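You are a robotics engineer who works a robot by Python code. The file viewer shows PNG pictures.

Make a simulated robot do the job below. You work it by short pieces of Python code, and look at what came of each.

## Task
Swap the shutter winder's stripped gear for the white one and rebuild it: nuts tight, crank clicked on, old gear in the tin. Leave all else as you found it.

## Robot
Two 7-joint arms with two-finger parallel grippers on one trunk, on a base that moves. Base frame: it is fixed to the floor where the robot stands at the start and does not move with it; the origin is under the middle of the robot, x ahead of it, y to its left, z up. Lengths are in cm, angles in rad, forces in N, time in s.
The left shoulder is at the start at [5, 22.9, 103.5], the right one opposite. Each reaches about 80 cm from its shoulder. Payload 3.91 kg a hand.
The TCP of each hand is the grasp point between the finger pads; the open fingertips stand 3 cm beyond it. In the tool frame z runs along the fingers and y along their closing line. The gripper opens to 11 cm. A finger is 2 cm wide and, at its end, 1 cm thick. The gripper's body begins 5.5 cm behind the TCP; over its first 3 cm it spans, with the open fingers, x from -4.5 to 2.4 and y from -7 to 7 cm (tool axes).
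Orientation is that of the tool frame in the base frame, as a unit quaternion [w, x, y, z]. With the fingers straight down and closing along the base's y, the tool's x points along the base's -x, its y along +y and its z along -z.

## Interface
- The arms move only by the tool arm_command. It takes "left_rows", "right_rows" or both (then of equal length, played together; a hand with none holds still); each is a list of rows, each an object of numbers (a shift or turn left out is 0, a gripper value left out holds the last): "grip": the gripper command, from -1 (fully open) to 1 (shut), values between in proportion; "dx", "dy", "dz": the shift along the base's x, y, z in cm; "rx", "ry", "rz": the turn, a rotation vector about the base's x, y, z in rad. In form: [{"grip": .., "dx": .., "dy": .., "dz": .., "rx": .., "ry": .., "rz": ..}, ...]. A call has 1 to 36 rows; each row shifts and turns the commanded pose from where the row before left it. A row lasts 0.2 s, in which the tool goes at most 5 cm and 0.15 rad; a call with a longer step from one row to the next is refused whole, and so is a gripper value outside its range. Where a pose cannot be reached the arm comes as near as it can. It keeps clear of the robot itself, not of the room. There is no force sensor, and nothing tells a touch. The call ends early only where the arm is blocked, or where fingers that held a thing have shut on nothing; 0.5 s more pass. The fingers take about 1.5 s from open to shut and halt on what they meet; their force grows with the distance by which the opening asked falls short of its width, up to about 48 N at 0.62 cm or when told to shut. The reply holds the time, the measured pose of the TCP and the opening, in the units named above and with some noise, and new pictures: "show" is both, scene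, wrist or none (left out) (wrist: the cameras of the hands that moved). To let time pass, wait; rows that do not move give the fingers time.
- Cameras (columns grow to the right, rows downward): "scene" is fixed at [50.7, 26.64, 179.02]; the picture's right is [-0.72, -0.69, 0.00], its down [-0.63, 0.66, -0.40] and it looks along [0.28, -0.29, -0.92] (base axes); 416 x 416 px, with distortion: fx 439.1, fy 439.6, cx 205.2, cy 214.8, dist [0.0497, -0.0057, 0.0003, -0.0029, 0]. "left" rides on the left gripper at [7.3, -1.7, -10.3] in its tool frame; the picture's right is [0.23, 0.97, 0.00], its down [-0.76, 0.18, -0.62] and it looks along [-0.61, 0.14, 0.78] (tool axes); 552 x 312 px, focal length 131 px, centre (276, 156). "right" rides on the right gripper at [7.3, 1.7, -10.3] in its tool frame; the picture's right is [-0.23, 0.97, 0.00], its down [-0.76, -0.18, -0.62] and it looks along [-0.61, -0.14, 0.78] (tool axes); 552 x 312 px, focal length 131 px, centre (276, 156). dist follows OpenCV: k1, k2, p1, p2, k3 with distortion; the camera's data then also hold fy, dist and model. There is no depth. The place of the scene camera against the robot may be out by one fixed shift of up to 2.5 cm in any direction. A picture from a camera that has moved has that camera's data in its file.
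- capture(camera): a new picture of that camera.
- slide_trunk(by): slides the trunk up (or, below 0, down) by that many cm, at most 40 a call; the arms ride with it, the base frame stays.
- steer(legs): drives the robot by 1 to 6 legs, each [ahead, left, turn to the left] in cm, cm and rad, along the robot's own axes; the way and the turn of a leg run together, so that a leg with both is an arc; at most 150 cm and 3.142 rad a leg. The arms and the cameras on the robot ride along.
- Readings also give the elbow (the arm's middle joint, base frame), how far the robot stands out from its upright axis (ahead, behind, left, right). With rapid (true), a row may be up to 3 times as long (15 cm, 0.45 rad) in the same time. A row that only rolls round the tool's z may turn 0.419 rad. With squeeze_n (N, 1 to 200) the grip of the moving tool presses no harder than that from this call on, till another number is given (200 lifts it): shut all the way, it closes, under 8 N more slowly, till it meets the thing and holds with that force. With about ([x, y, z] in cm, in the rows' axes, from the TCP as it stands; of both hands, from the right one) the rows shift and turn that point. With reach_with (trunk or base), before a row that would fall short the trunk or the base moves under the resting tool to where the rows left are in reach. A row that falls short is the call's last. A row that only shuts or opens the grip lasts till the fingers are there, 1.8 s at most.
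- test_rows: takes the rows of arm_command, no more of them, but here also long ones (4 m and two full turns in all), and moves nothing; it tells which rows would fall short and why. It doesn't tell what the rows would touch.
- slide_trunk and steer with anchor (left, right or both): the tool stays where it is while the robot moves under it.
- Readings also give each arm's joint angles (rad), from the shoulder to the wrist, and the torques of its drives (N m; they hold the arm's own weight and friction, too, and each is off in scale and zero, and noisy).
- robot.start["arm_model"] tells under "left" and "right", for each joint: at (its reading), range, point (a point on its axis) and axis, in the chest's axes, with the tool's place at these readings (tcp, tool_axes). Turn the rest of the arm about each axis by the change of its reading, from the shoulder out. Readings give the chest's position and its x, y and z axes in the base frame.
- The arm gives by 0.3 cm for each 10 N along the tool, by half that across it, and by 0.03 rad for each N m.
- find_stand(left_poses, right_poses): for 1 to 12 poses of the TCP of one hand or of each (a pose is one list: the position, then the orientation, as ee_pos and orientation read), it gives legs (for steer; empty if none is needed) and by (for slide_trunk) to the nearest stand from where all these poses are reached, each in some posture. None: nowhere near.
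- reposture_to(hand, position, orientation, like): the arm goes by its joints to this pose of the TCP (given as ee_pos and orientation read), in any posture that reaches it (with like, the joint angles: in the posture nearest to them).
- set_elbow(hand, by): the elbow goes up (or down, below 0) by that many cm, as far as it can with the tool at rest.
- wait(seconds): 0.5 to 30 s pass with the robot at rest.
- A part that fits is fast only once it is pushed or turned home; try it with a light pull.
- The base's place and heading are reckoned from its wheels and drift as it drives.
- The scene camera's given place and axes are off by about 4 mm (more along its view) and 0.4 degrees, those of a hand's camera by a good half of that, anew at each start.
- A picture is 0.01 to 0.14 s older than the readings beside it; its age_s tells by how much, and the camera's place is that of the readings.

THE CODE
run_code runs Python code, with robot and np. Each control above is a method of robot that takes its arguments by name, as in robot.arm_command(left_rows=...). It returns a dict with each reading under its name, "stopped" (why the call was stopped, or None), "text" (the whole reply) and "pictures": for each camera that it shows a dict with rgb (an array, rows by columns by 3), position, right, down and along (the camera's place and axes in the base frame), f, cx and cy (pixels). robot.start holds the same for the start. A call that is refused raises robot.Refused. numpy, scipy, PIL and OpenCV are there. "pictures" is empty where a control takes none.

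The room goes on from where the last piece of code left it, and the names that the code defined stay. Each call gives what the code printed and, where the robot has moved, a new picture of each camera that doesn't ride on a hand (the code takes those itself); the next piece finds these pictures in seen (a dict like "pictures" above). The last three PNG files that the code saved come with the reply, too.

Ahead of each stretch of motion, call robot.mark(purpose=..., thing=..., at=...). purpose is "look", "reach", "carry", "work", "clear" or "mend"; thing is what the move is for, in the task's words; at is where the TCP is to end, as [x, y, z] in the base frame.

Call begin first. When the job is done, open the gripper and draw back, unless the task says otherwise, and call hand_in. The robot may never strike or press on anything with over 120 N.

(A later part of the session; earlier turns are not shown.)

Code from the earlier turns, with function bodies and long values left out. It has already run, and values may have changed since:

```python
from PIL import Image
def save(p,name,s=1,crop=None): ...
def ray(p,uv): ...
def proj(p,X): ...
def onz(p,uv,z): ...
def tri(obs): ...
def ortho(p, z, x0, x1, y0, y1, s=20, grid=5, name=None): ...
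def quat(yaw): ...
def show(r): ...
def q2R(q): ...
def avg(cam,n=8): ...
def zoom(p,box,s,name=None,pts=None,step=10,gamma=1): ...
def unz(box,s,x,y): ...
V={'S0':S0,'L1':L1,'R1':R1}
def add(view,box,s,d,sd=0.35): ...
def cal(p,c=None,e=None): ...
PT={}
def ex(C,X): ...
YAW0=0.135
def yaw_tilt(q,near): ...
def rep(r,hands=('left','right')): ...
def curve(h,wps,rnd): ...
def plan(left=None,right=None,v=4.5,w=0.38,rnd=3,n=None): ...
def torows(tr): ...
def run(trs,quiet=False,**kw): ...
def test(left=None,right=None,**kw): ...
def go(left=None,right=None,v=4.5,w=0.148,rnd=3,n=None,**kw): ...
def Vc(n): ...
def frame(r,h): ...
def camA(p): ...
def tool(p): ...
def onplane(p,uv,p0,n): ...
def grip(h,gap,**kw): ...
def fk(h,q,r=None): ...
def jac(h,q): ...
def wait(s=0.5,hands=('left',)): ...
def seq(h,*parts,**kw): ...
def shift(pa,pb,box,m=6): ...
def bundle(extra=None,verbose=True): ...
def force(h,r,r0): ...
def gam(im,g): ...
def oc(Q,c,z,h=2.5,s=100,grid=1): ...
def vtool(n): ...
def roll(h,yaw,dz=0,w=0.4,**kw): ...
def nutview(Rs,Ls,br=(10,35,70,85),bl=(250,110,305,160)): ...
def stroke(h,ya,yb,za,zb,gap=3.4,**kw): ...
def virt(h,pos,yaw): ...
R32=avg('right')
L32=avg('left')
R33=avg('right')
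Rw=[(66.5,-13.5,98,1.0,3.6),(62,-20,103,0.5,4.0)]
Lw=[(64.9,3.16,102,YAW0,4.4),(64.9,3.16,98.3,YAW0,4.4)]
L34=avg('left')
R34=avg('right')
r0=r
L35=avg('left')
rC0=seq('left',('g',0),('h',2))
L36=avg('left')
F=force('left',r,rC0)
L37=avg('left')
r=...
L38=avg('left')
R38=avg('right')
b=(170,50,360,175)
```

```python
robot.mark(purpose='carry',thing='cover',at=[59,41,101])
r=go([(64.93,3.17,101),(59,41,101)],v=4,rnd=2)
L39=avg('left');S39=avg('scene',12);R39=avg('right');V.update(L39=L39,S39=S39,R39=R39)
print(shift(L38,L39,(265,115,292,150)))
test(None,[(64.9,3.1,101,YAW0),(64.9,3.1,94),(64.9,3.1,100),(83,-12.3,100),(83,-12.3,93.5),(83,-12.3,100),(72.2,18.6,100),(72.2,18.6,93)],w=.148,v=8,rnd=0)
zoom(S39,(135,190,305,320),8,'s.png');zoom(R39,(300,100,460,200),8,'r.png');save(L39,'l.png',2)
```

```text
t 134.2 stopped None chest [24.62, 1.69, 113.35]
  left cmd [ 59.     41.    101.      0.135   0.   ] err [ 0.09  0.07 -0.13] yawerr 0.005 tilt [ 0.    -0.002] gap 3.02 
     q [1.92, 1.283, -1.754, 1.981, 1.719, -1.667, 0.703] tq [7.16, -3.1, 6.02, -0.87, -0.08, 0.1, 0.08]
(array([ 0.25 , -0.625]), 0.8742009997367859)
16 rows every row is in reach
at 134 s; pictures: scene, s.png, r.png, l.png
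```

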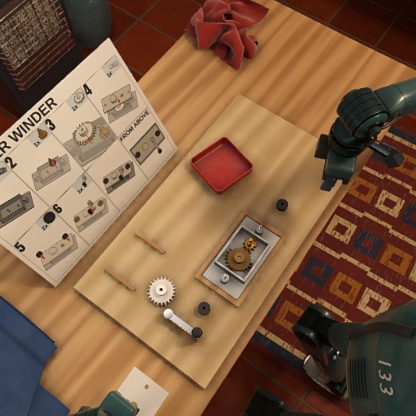

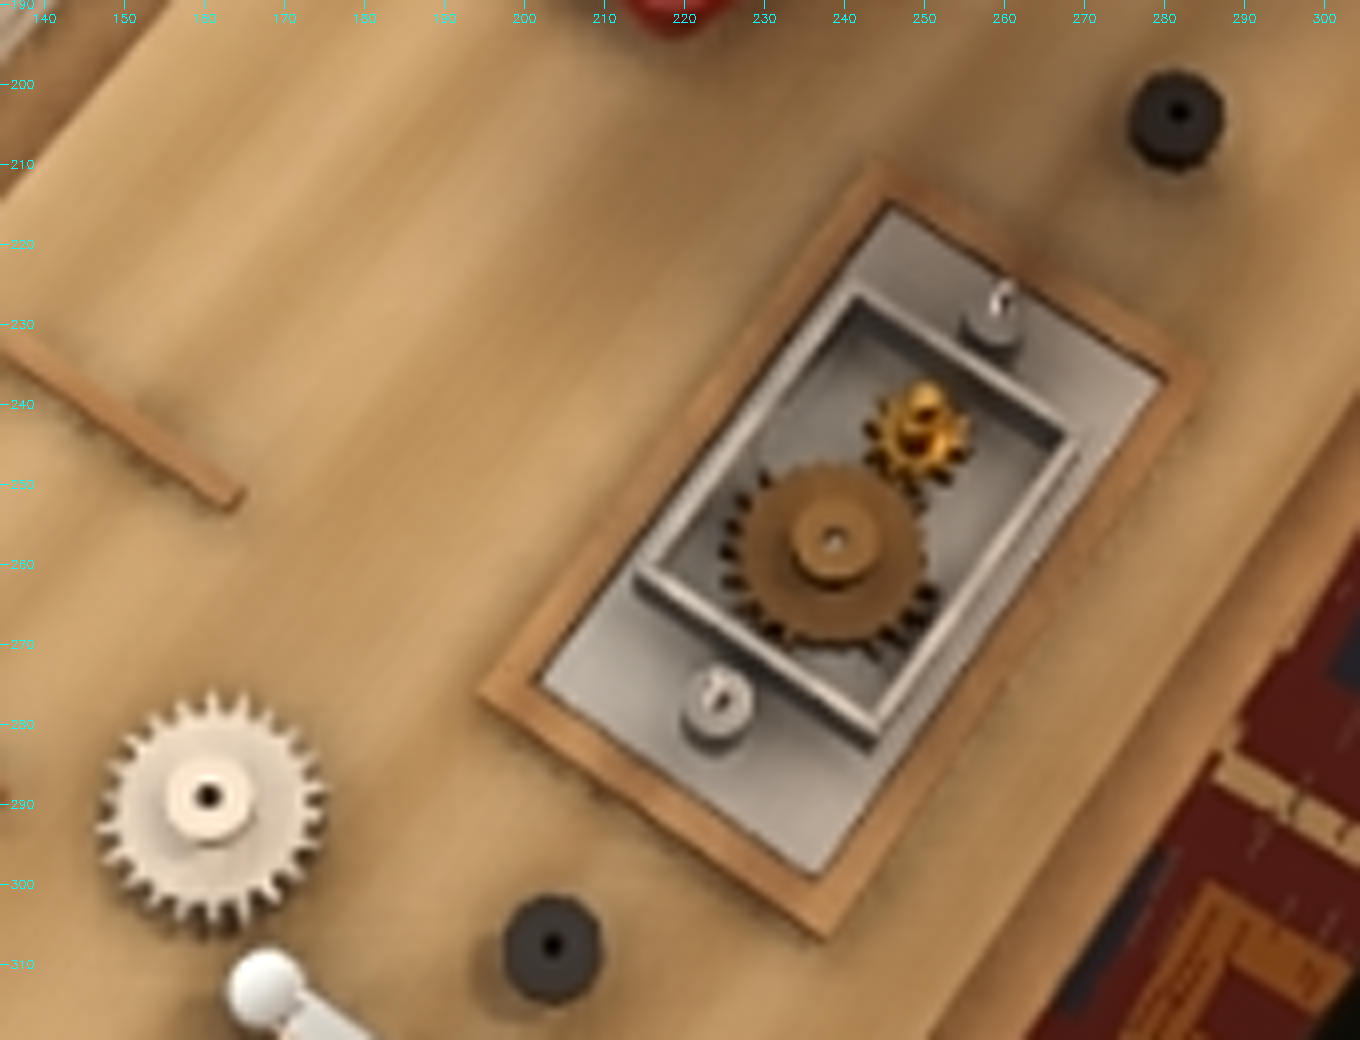

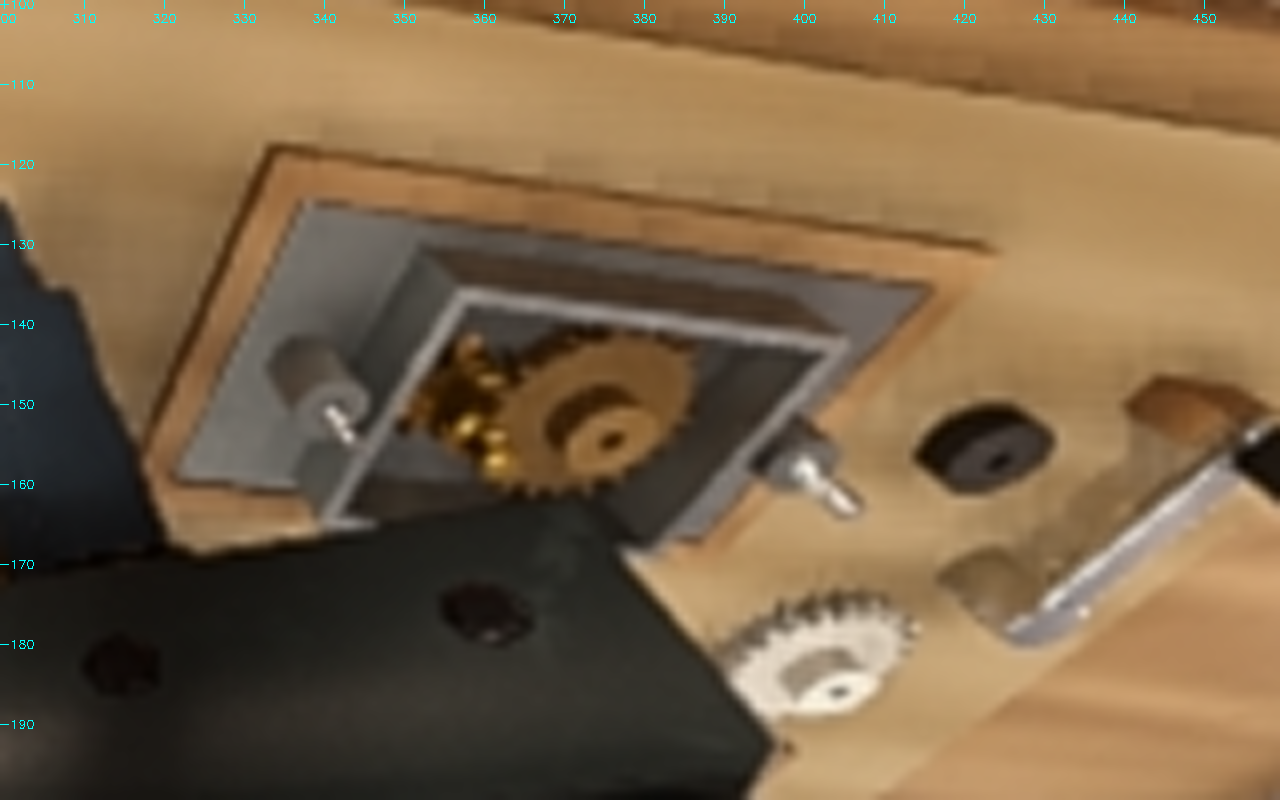

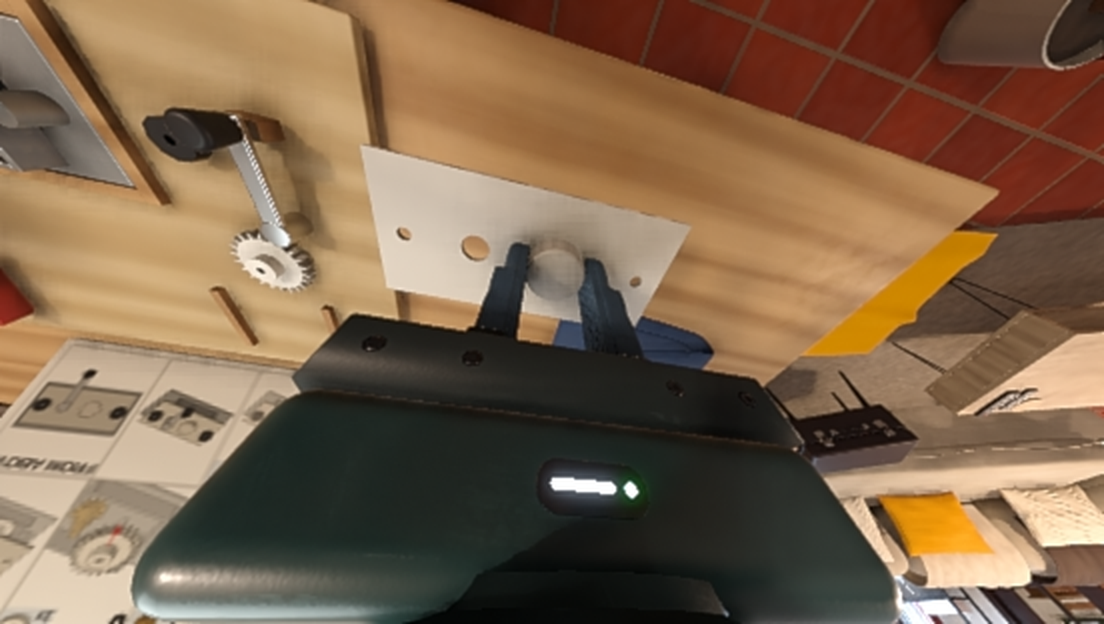

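```python
add('S39',(135,190),8,dict(old=(834,541),gear=(209,795),nutL=(553,945),nutR=(1180,112),hub2=(266,988),bNL=(815,878),bFL=(540,685),bFR=(893,207),bNR=(1160,380)))
add('R39',(300,100),8,dict(old=(611,440),gear=(839,692),nutL=(998,461),bNR=(306,203),bNL=(929,288),bFR=(177,476),studL=(850,506,.6),studR=(349,437,.6),shaft=(499,467,.6)))
bundle(ex,['old','gear','nutL','nutR','shaft','studL','studR','knob'])
o=PT['old']
robot.mark(purpose='reach',thing='stripped gear',at=[o[0],o[1],94.0])
r=go(None,[(o[0],o[1],102,YAW0,3.8),(o[0],o[1],97.5,YAW0,3.8)],v=3.5,rnd=3)
R40=avg('right');V['R40']=R40
zoom(R40,(190,50,380,180),8,'r.png',gamma=.8)
```

```text
cost 68.38400471098866 262
scene [-0.777  0.976 -1.429 -0.001  0.001  0.011] [0.434 0.437 0.256 0.005 0.005 0.002]
left [-0.088  0.093  0.178  0.001 -0.002  0.005] [0.045 0.109 0.131 0.002 0.002 0.002]
right [ 0.027 -0.138 -0.219  0.001 -0.     0.002] [0.053 0.116 0.136 0.002 0.002 0.002]
old [64.904  2.79  91.795] [0.065 0.073 0.189]
gear [72.188 18.635 91.024] [0.056 0.057 0.174]
nutL [63.262 15.307 90.442] [0.07  0.082 0.19 ]
Traceback (most recent call last):
  File "code45", line 4, in <module>
    bundle(ex,['old','gear','nutL','nutR','shaft','studL','studR','knob'])
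    ~~~~~~^^^^^^^^^^^^^^^^^^^^^^^^^^^^^^^^^^^^^^^^^^^^^^^^^^^^^^^^^^^^^^^^
  File "code21", line 33, in bundle
    for n in (names if verbose is True else verbose): print(n,X[n],sX[n])
                                                              ~^^^
KeyError: 'nutR'
at 134 s; pictures: none, as the robot has not moved
```

```python
o=np.array([64.9,2.85])
robot.mark(purpose='reach',thing='stripped gear',at=[o[0],o[1],94.0])
r=go(None,[(o[0],o[1],102,YAW0,3.87),(o[0],o[1],97.5,YAW0,3.87)],v=3.5,rnd=3)
R40=avg('right');V['R40']=R40
zoom(R40,(190,50,380,180),8,'r.png',gamma=.8)
```

```text
t 136.9 stopped None chest [24.62, 1.68, 113.41]
  right cmd [64.9    2.85  97.5    0.135  3.87 ] err [-0.27 -0.08  0.05] yawerr -0.001 tilt [-0.004 -0.   ] gap 3.87 
     q [1.847, 0.4, -1.782, 1.855, -1.353, 1.41, -1.731] tq [11.95, 0.91, 6.64, -1.26, 0.09, 0.03, -0.01]
at 137 s; pictures: scene, r.png
```

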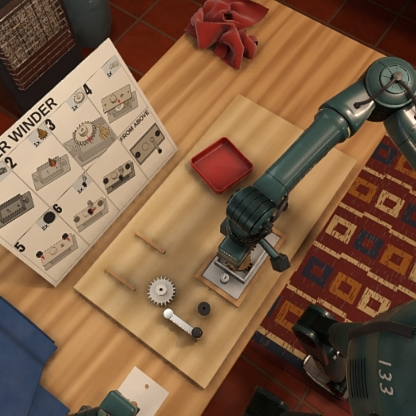

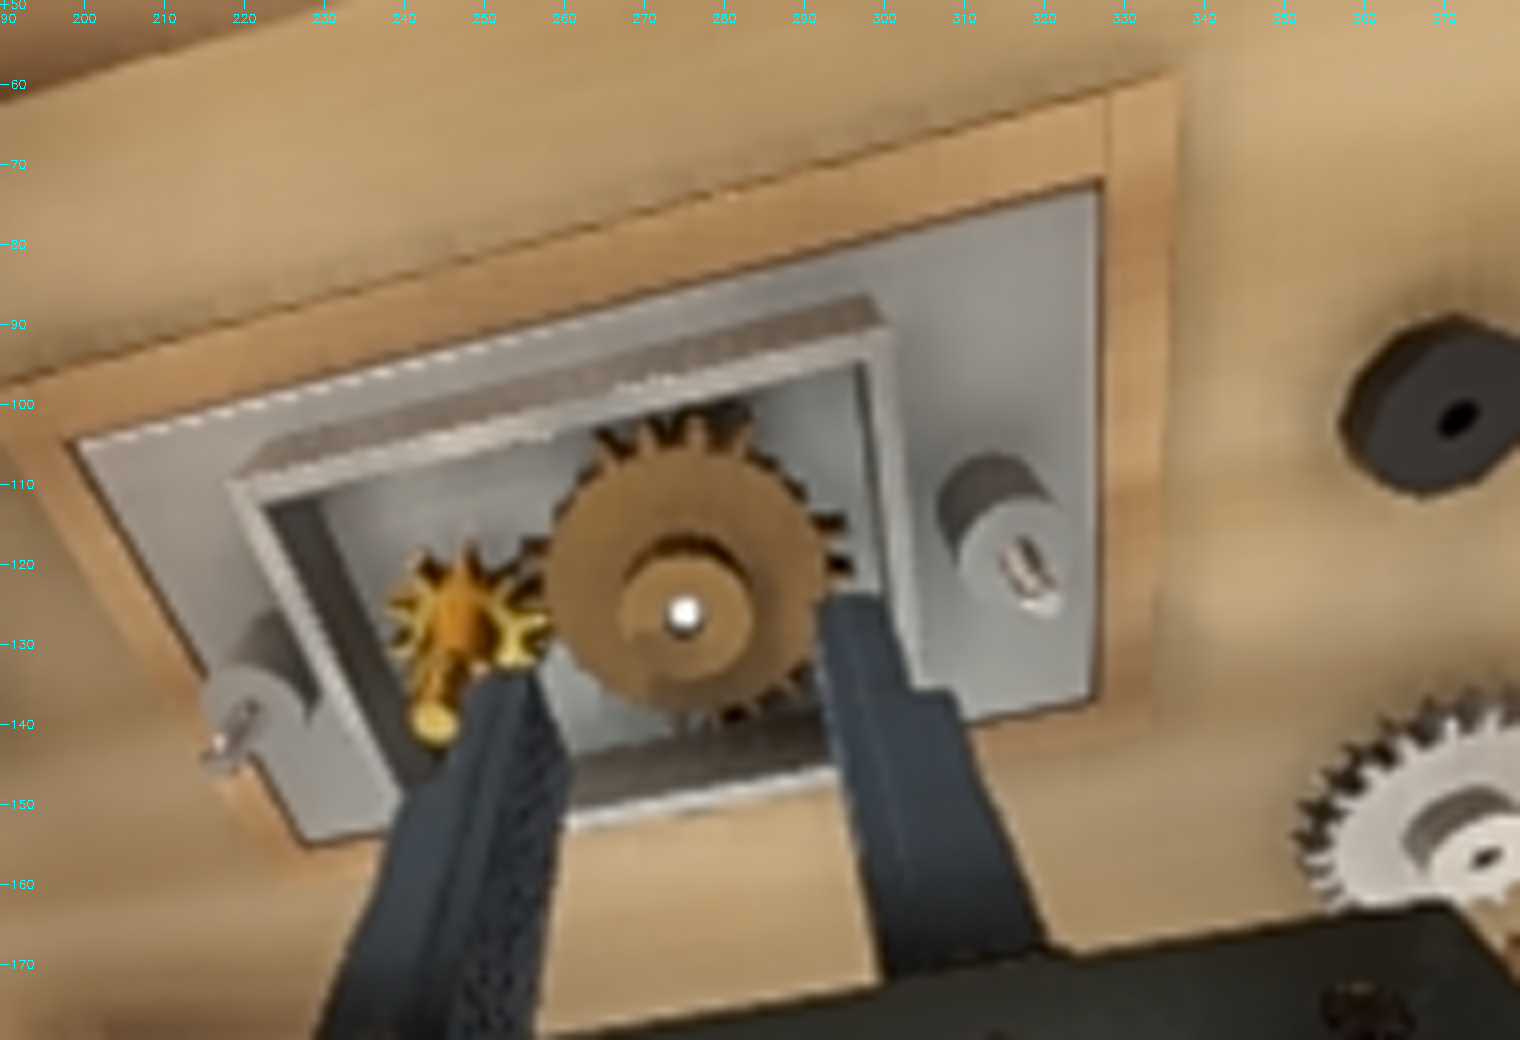

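```python
add('R40',(190,50),8,dict(old=(686,617),gear=(1487,857),nutL=(1458,419),bNR=(76,443),bNL=(1098,187),bFR=(308,842),bFL=(1093,697),studL=(1042,600,.5),studR=(220,756,.5),shaft=(433,722),wNL=(890,329),wNR=(230,481),wiNL=(863,361),wiNR=(266,506)))
add('R39',(300,100),8,dict(wNL=(852,340,.5),wNR=(458,286,.5),wiNL=(816,354,.5),wiNR=(467,303,.5)))
add('S39',(135,190),8,dict(wNL=(876,737,.5),wNR=(1080,434,.5),wiNL=(870,714,.5),wiNR=(1063,436,.5)))
bundle(ex,['old','gear','nutL','shaft','studL','studR','knob','wNL','wNR','wiNL','wiNR','bNL','B1'])
print(vtool('R40'))
Q=Vc('R40');o=PT['old']
th=np.linspace(0,2*np.pi,60)
def circ(c,z,R): return np.stack([c[0]+R*np.cos(th),c[1]+R*np.sin(th),z+0*th],1)
zoom(R40,(230,92,310,152),18,'r.png',pts=np.vstack([proj(Q,circ(o,o[2],1.15)),proj(Q,circ(o,o[2]-1,1.15)),proj(Q,circ(o,o[2]-1,2.45))]),gamma=.8)
ortho(Q,o[2]-1,61,69,-4,7,110,1,'l.png')
```

```text
cost 80.08879341453482 294
scene [-0.782  0.92  -1.425 -0.001  0.001  0.011] [0.432 0.432 0.253 0.005 0.005 0.002]
left [-0.086  0.096  0.16   0.001 -0.002  0.005] [0.045 0.107 0.128 0.002 0.002 0.002]
right [ 0.035 -0.141 -0.198  0.001 -0.     0.001] [0.046 0.111 0.13  0.002 0.001 0.002]
old [64.893  2.78  91.82 ] [0.054 0.048 0.18 ]
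gear [72.18  18.634 91.034] [0.054 0.055 0.17 ]
nutL [63.264 15.302 90.469] [0.057 0.071 0.182]
shaft [65.379 -1.27  93.643] [0.039 0.04  0.168]
studL [64.227  8.072 93.755] [0.036 0.036 0.163]
studR [65.923 -4.992 93.757] [0.034 0.034 0.163]
knob [64.856  3.091 93.665] [0.04  0.038 0.168]
wNL [60.733  6.03  91.948] [0.051 0.054 0.195]
wNR [62.    -3.981 91.816] [0.052 0.057 0.188]
wiNL [61.193  5.678 91.763] [0.053 0.053 0.2  ]
wiNR [62.375 -3.526 91.909] [0.052 0.056 0.188]
bNL [59.609  9.341 89.734] [0.038 0.041 0.164]
B1 [52.936 26.068 88.933] [0.068 0.104 0.186]
  big L1 B4 [-1.684 -0.15 ]
  big L14 knob [0.25  0.987]
  big R39 studR [0.983 1.999]
  big R40 studR [-0.312  1.572]
(array([64.729,  2.804, 97.579]), array([[-0.991, -0.135,  0.001],
       [-0.135,  0.991, -0.009],
       [ 0.   , -0.009, -1.   ]]))
at 137 s; pictures: r.png, l.png
```

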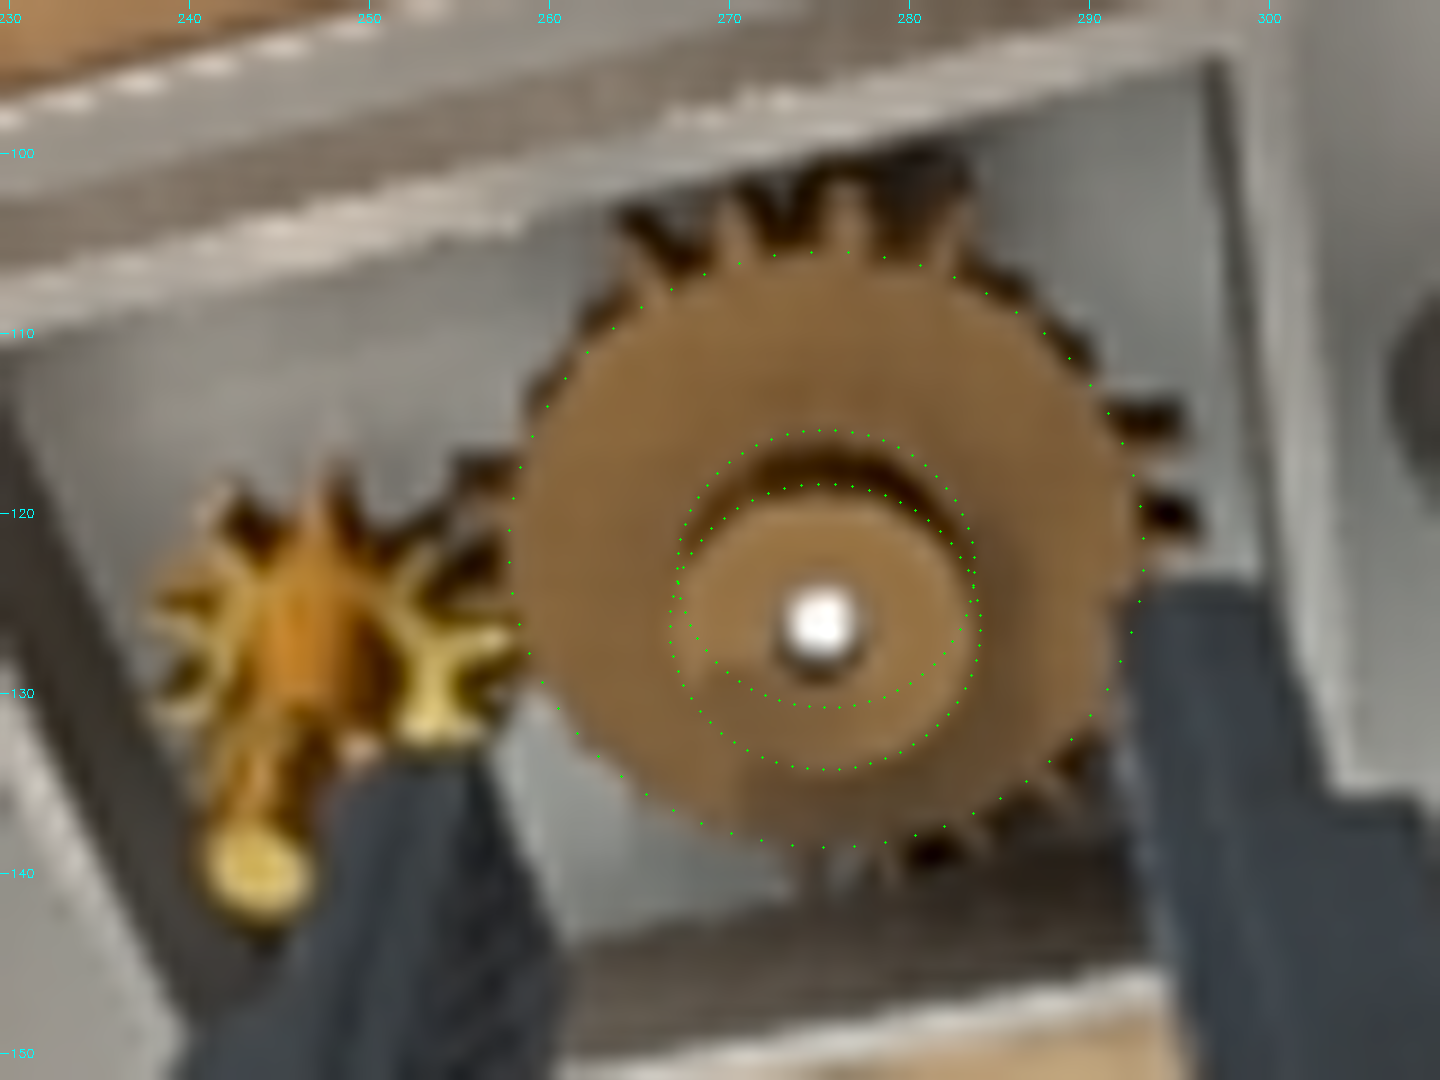

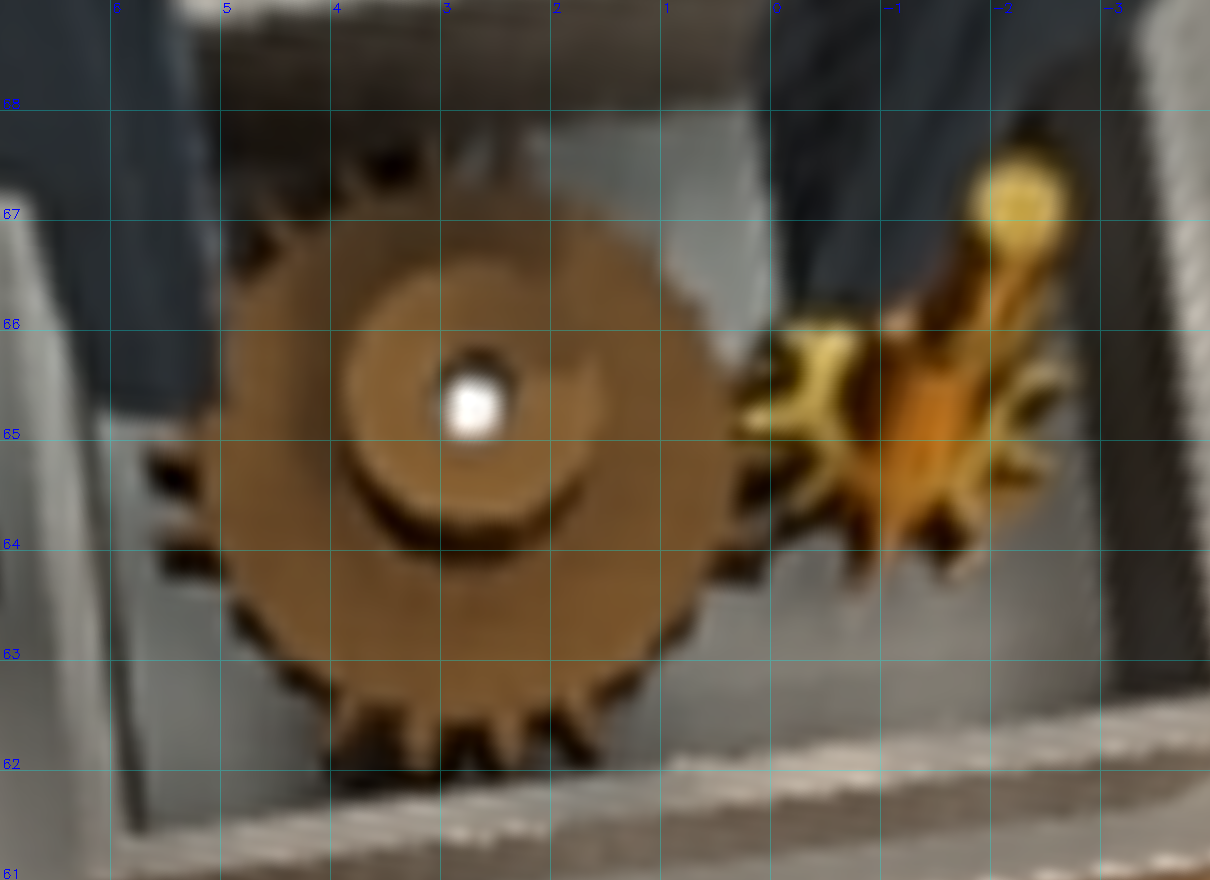

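```python
r=go(None,[(64.97,2.83,96,YAW0,3.15),(64.97,2.83,94.12,YAW0,3.15)],v=1.2,rnd=0);r0=r
R41=avg('right');V['R41']=R41
rG0=seq('right',('g',0),('h',2));print(force('right',rG0,r0))
R42=avg('right');V['R42']=R42
print(shift(R41,R42,(268,128,283,146)))
robot.mark(purpose='carry',thing='stripped gear',at=[83,-12.3,93.5])
r=go(None,[(None,None,95.0)],v=.4);F=force('right',r,rG0);print(F)
R43=avg('right');V['R43']=R43
if abs(F[2])<7:
    r=go(None,[(None,None,96.6)],v=.6);print(force('right',r,rG0))
R44=avg('right');V['R44']=R44;rG2=r
b=(200,80,340,165)
Image.fromarray(np.vstack([np.hstack([zoom(R41,b,5,gamma=.8),zoom(R42,b,5,gamma=.8)]),np.hstack([zoom(R43,b,5,gamma=.8),zoom(R44,b,5,gamma=.8)])])).save('r.png')
```

```text
t 138.1 stopped None chest [24.63, 1.68, 113.41]
  right cmd [64.97   2.83  94.12   0.135  3.15 ] err [-0.09 -0.01  0.17] yawerr -0.001 tilt [-0.004 -0.   ] gap 3.11 
     q [1.789, 0.391, -1.82, 1.855, -1.419, 1.363, -1.719] tq [12.12, 0.33, 6.68, -0.89, 0.04, -0.03, 0.08]
t 139.3 stopped None chest [24.62, 1.68, 113.41]
  right cmd [64.97   2.83  94.12   0.135  0.   ] err [-0.09 -0.02  0.19] yawerr -0.001 tilt [-0.004 -0.   ] gap 2.06 
     q [1.791, 0.391, -1.82, 1.855, -1.419, 1.365, -1.717] tq [11.55, -0.15, 6.79, -0.9, 0.02, -0.23, 0.03]
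[-0.041 -1.226  1.182]
(array([ 0.125, -0.125]), 0.9638534188270569)
t 140.6 stopped None chest [24.63, 1.68, 113.39]
  right cmd [64.97   2.83  95.     0.135  0.   ] err [-0.08  0.05  0.07] yawerr -0.001 tilt [-0.004  0.002] gap 2.06 
     q [1.815, 0.389, -1.822, 1.854, -1.395, 1.367, -1.724] tq [12.17, 0.51, 6.85, -0.95, -0.05, -0.2, 0.06]
[-0.423  0.503 -1.101]
t 141.9 stopped None chest [24.63, 1.69, 113.39]
  right cmd [64.97   2.83  96.6    0.135  0.   ] err [-0.18  0.07  0.21] yawerr -0.001 tilt [-0.004 -0.   ] gap 2.06 
     q [1.84, 0.393, -1.796, 1.85, -1.363, 1.395, -1.731] tq [11.23, -0.23, 6.46, -1.02, -0.01, -0.07, 0.05]
[-0.17  0.65  0.75]
at 142 s; pictures: scene, r.png
```

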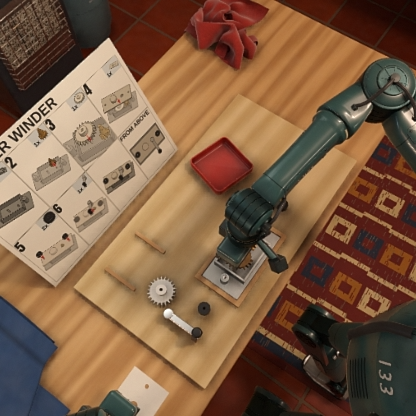

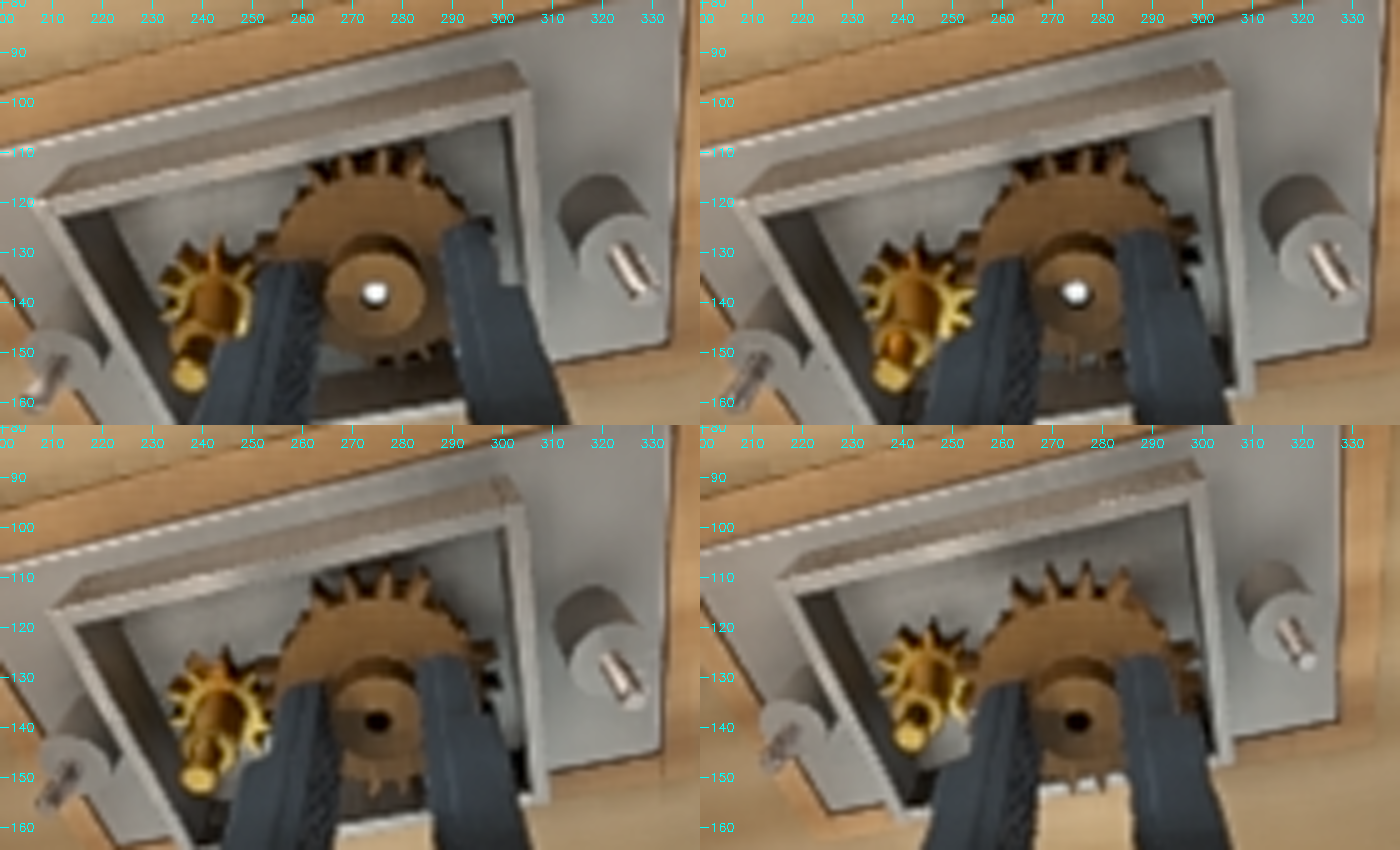

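```python
Qs=Vc('S39')
for a,b in [((670,411),(207,573)),((760,497),(296,550)),((571,491),(625,850)),((657,584),(603,700))]:
    print(tri([(Qs,np.array(unz((0,0),3,*a))),(cal(L32),np.array(unz((0,0),5,*b)))]))
print(tri([(Qs,np.array(unz((0,0),3,760,497))),(cal(L32),np.array(unz((0,0),5,207,573)))]))
tin=onz(Qs,unz((0,0),3,665,495),92);print(tin)
robot.mark(purpose='carry',thing='stripped gear',at=[tin[0],tin[1],93.6])
r=go(None,[(64.97,2.83,100.3),(tin[0],tin[1],100.3),(tin[0],tin[1],98)],v=3.5,rnd=1.8)
R45=avg('right');V['R45']=R45;S45=avg('scene',12);V['S45']=S45
save(R45,'r.png',2.6);zoom(S45,(195,205,290,310),10,'s.png')
```

```text
(array([ 85.449, -20.938,  87.564]), [array([15.8,  4.3]), array([19.9, 18.4])])
(array([ 78.402, -17.747,  88.049]), [array([-0.9, -0.1]), array([-1.4, -1. ])])
(array([88.071, -6.687, 91.554]), [array([ 0.6, -0.1]), array([0.7, 0.3])])
(array([77.989, -4.836, 91.998]), [array([-1.3,  0.1]), array([-1.8, -1.1])])
(array([ 77.29 , -16.009,  91.574]), [array([-0.7, -0.1]), array([-1.2, -0.9])])
[ 82.458 -11.057  92.   ]
t 144.0 stopped None chest [24.58, 1.76, 113.45]
  right cmd [ 82.458 -11.057  98.      0.135   0.   ] err [-0.078 -0.223  0.2  ] yawerr -0.001 tilt [-0.002  0.002] gap 2.06 
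     q [1.782, 0.581, -1.799, 1.312, -1.374, 1.511, -2.436] tq [14.17, 0.06, 6.47, -0.84, -0.02, -0.09, 0.09]
at 144 s; pictures: scene, r.png, s.png
```

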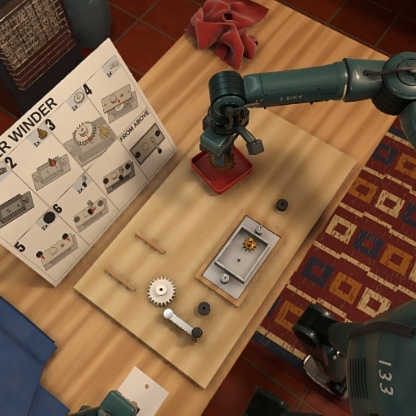

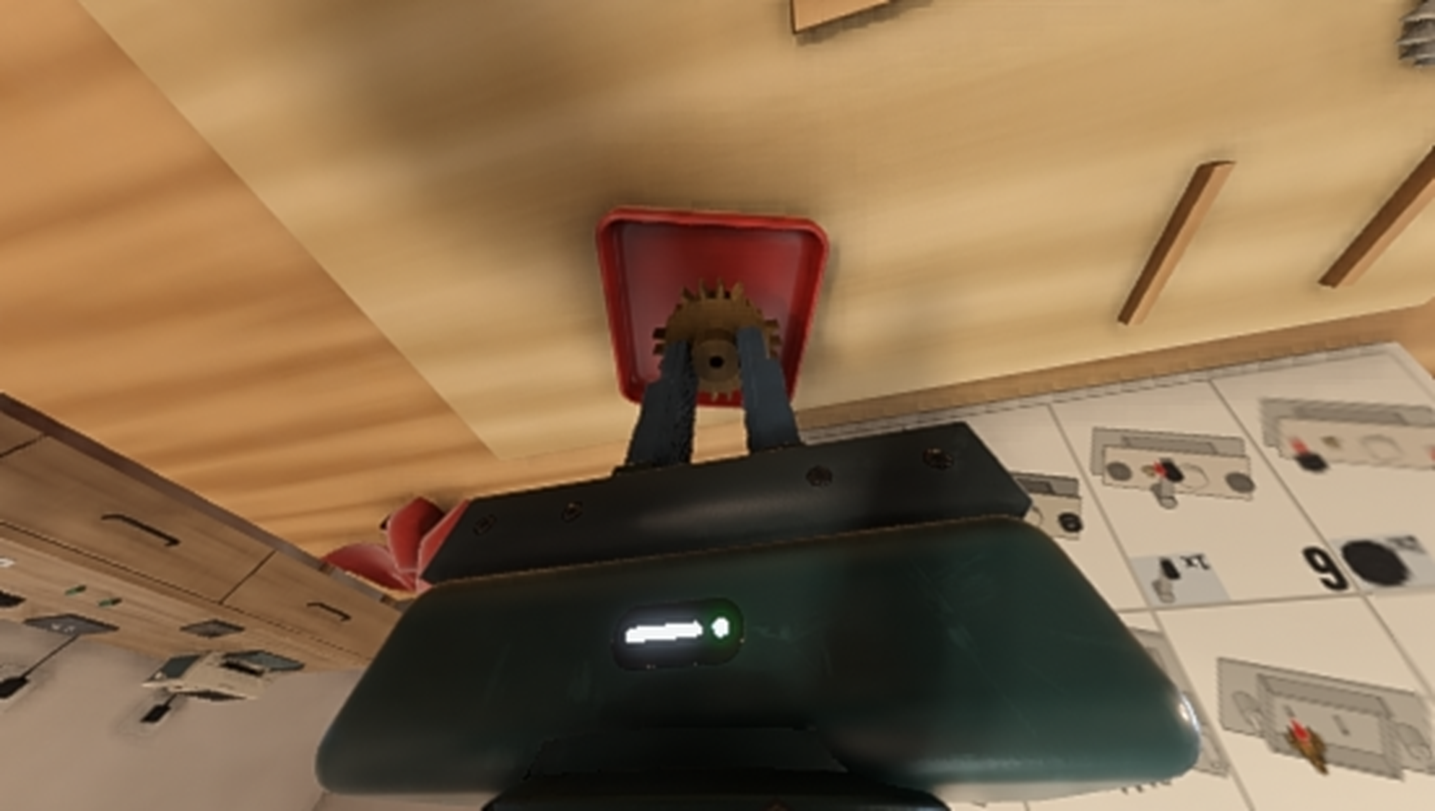

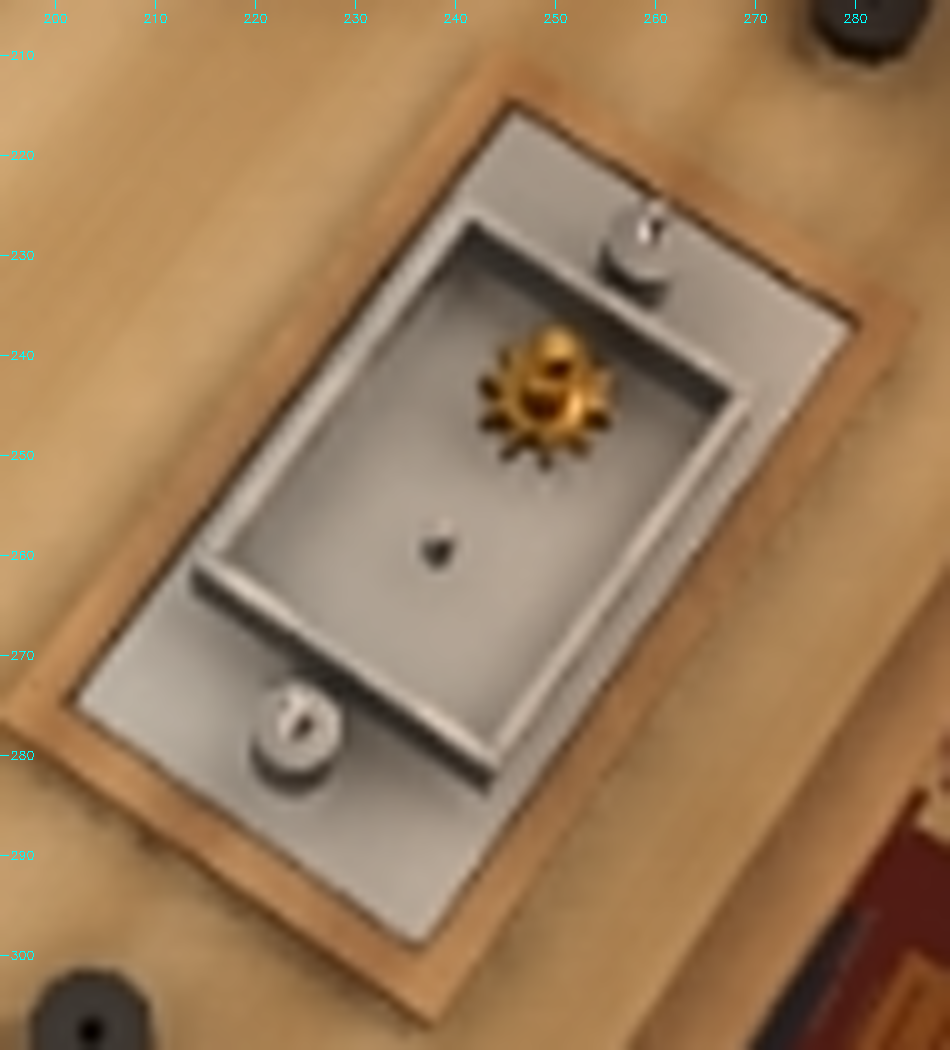

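```python
r0=go(None,[(82.5,-11.05,94.3)],v=1.5)
for z in (93.7,93.45,93.2):
    r=go(None,[(None,None,z)],v=.3);F=force('right',r,r0);print(F)
    if F[2]>2.5: break
R46=avg('right');print(shift(R45,R46,(267,112,284,146)))
zoom(R46,(190,60,360,180),7,'r.png',gamma=.7)
```

```text
t 145.2 stopped None chest [24.58, 1.75, 113.45]
  right cmd [ 82.5   -11.05   94.3     0.135   0.   ] err [-0.05  0.09  0.16] yawerr -0.001 tilt [-0.002 -0.   ] gap 2.06 
     q [1.717, 0.578, -1.815, 1.314, -1.41, 1.447, -2.431] tq [13.84, -0.33, 6.26, -0.71, -0.07, -0.08, 0.08]
t 146.1 stopped None chest [24.56, 1.76, 113.45]
  right cmd [ 82.5   -11.05   93.7     0.135   0.   ] err [-0.07 -0.02  0.15] yawerr -0.001 tilt [-0.002 -0.   ] gap 2.06 
     q [1.709, 0.581, -1.819, 1.321, -1.419, 1.436, -2.424] tq [13.39, -0.83, 5.94, -0.72, 0.08, 0.14, 0.06]
[1.148 0.155 0.445]
t 146.5 stopped None chest [24.44, 1.66, 113.52]
  right cmd [ 82.5   -11.05   93.45    0.135   0.   ] err [-0.06 -0.01  0.4 ] yawerr -0.001 tilt [-0.004 -0.   ] gap 2.06 
     q [1.709, 0.578, -1.819, 1.318, -1.417, 1.436, -2.426] tq [11.0, -0.3, 5.0, -1.47, -0.25, -0.31, -0.07]
[-2.033 -0.063  5.735]
(array([0., 0.]), 0.9510926604270935)
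at 147 s; pictures: scene, r.png
```

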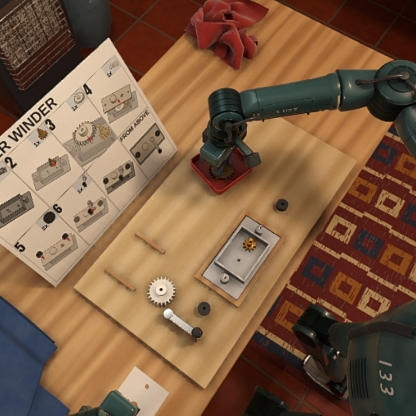

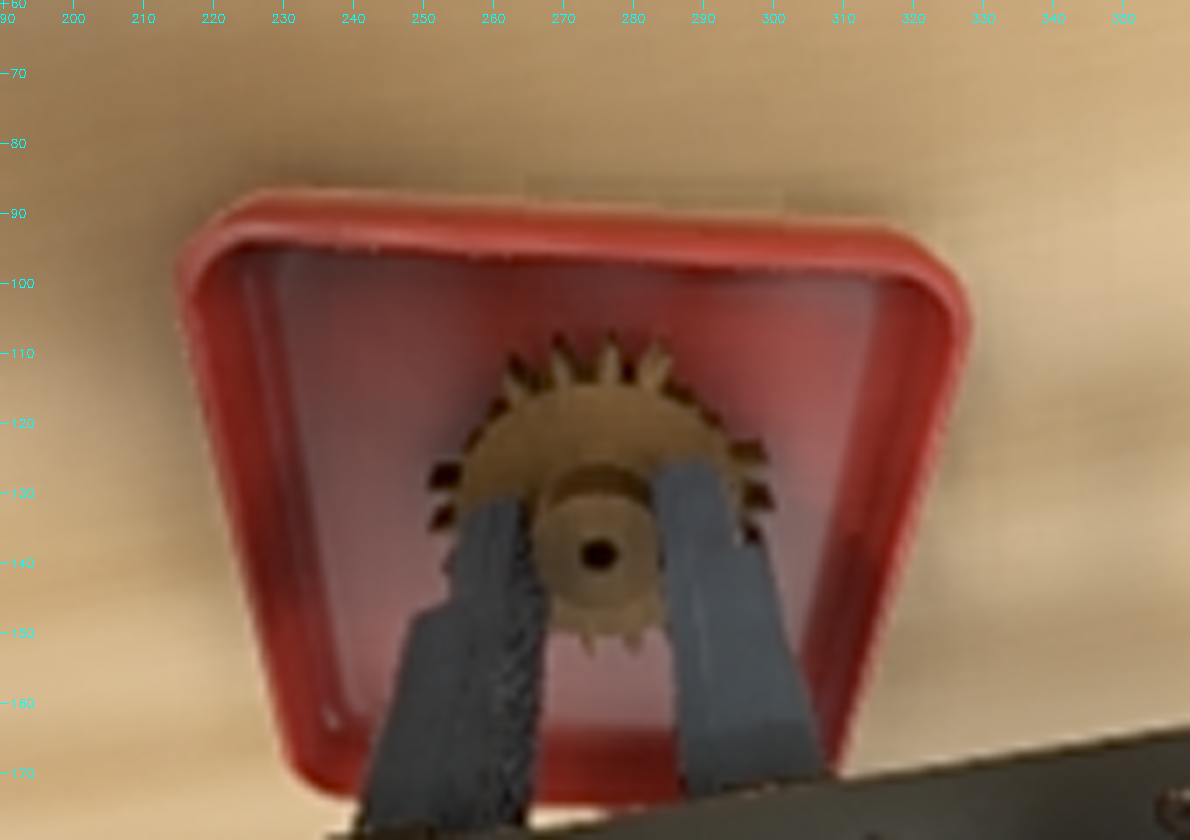

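```python
g=PT['gear']
robot.mark(purpose='clear',thing='stripped gear',at=[82.5,-11.05,99])
r=seq('right',('g',3.3),('h',1))
robot.mark(purpose='reach',thing='white gear',at=[g[0],g[1],93.45])
r=go(None,[(82.5,-11.05,100),(g[0]+.05,g[1],100),(g[0]+.05,g[1],96.3)],v=3.8,rnd=2.2)
R47=avg('right');V['R47']=R47;L47=avg('left');V['L47']=L47
save(R47,'r.png',2.6);zoom(R47,(230,92,320,160),14,'g.png');zoom(L47,(60,40,360,180),5,'l.png')
```

```text
t 147.3 stopped None chest [24.6, 1.71, 113.51]
  right cmd [ 82.5   -11.05   93.45    0.135   3.3  ] err [-0.27  0.13  0.07] yawerr -0.001 tilt [-0.004  0.002] gap 3.26 
     q [1.703, 0.578, -1.82, 1.319, -1.421, 1.433, -2.424] tq [13.44, 0.17, 6.53, -0.75, 0.0, -0.03, 0.02]
t 150.1 stopped None chest [24.71, 1.68, 113.41]
  right cmd [72.23  18.634 96.3    0.135  3.3  ] err [-0.09  -0.184  0.26 ] yawerr -0.003 tilt [-0.008 -0.001] gap 3.27 
     q [1.728, -0.169, -1.758, 0.988, -1.325, 1.487, -2.011] tq [13.7, 1.55, 5.49, -1.16, -0.04, -0.08, 0.04]
at 150 s; pictures: scene, r.png, g.png, l.png
```

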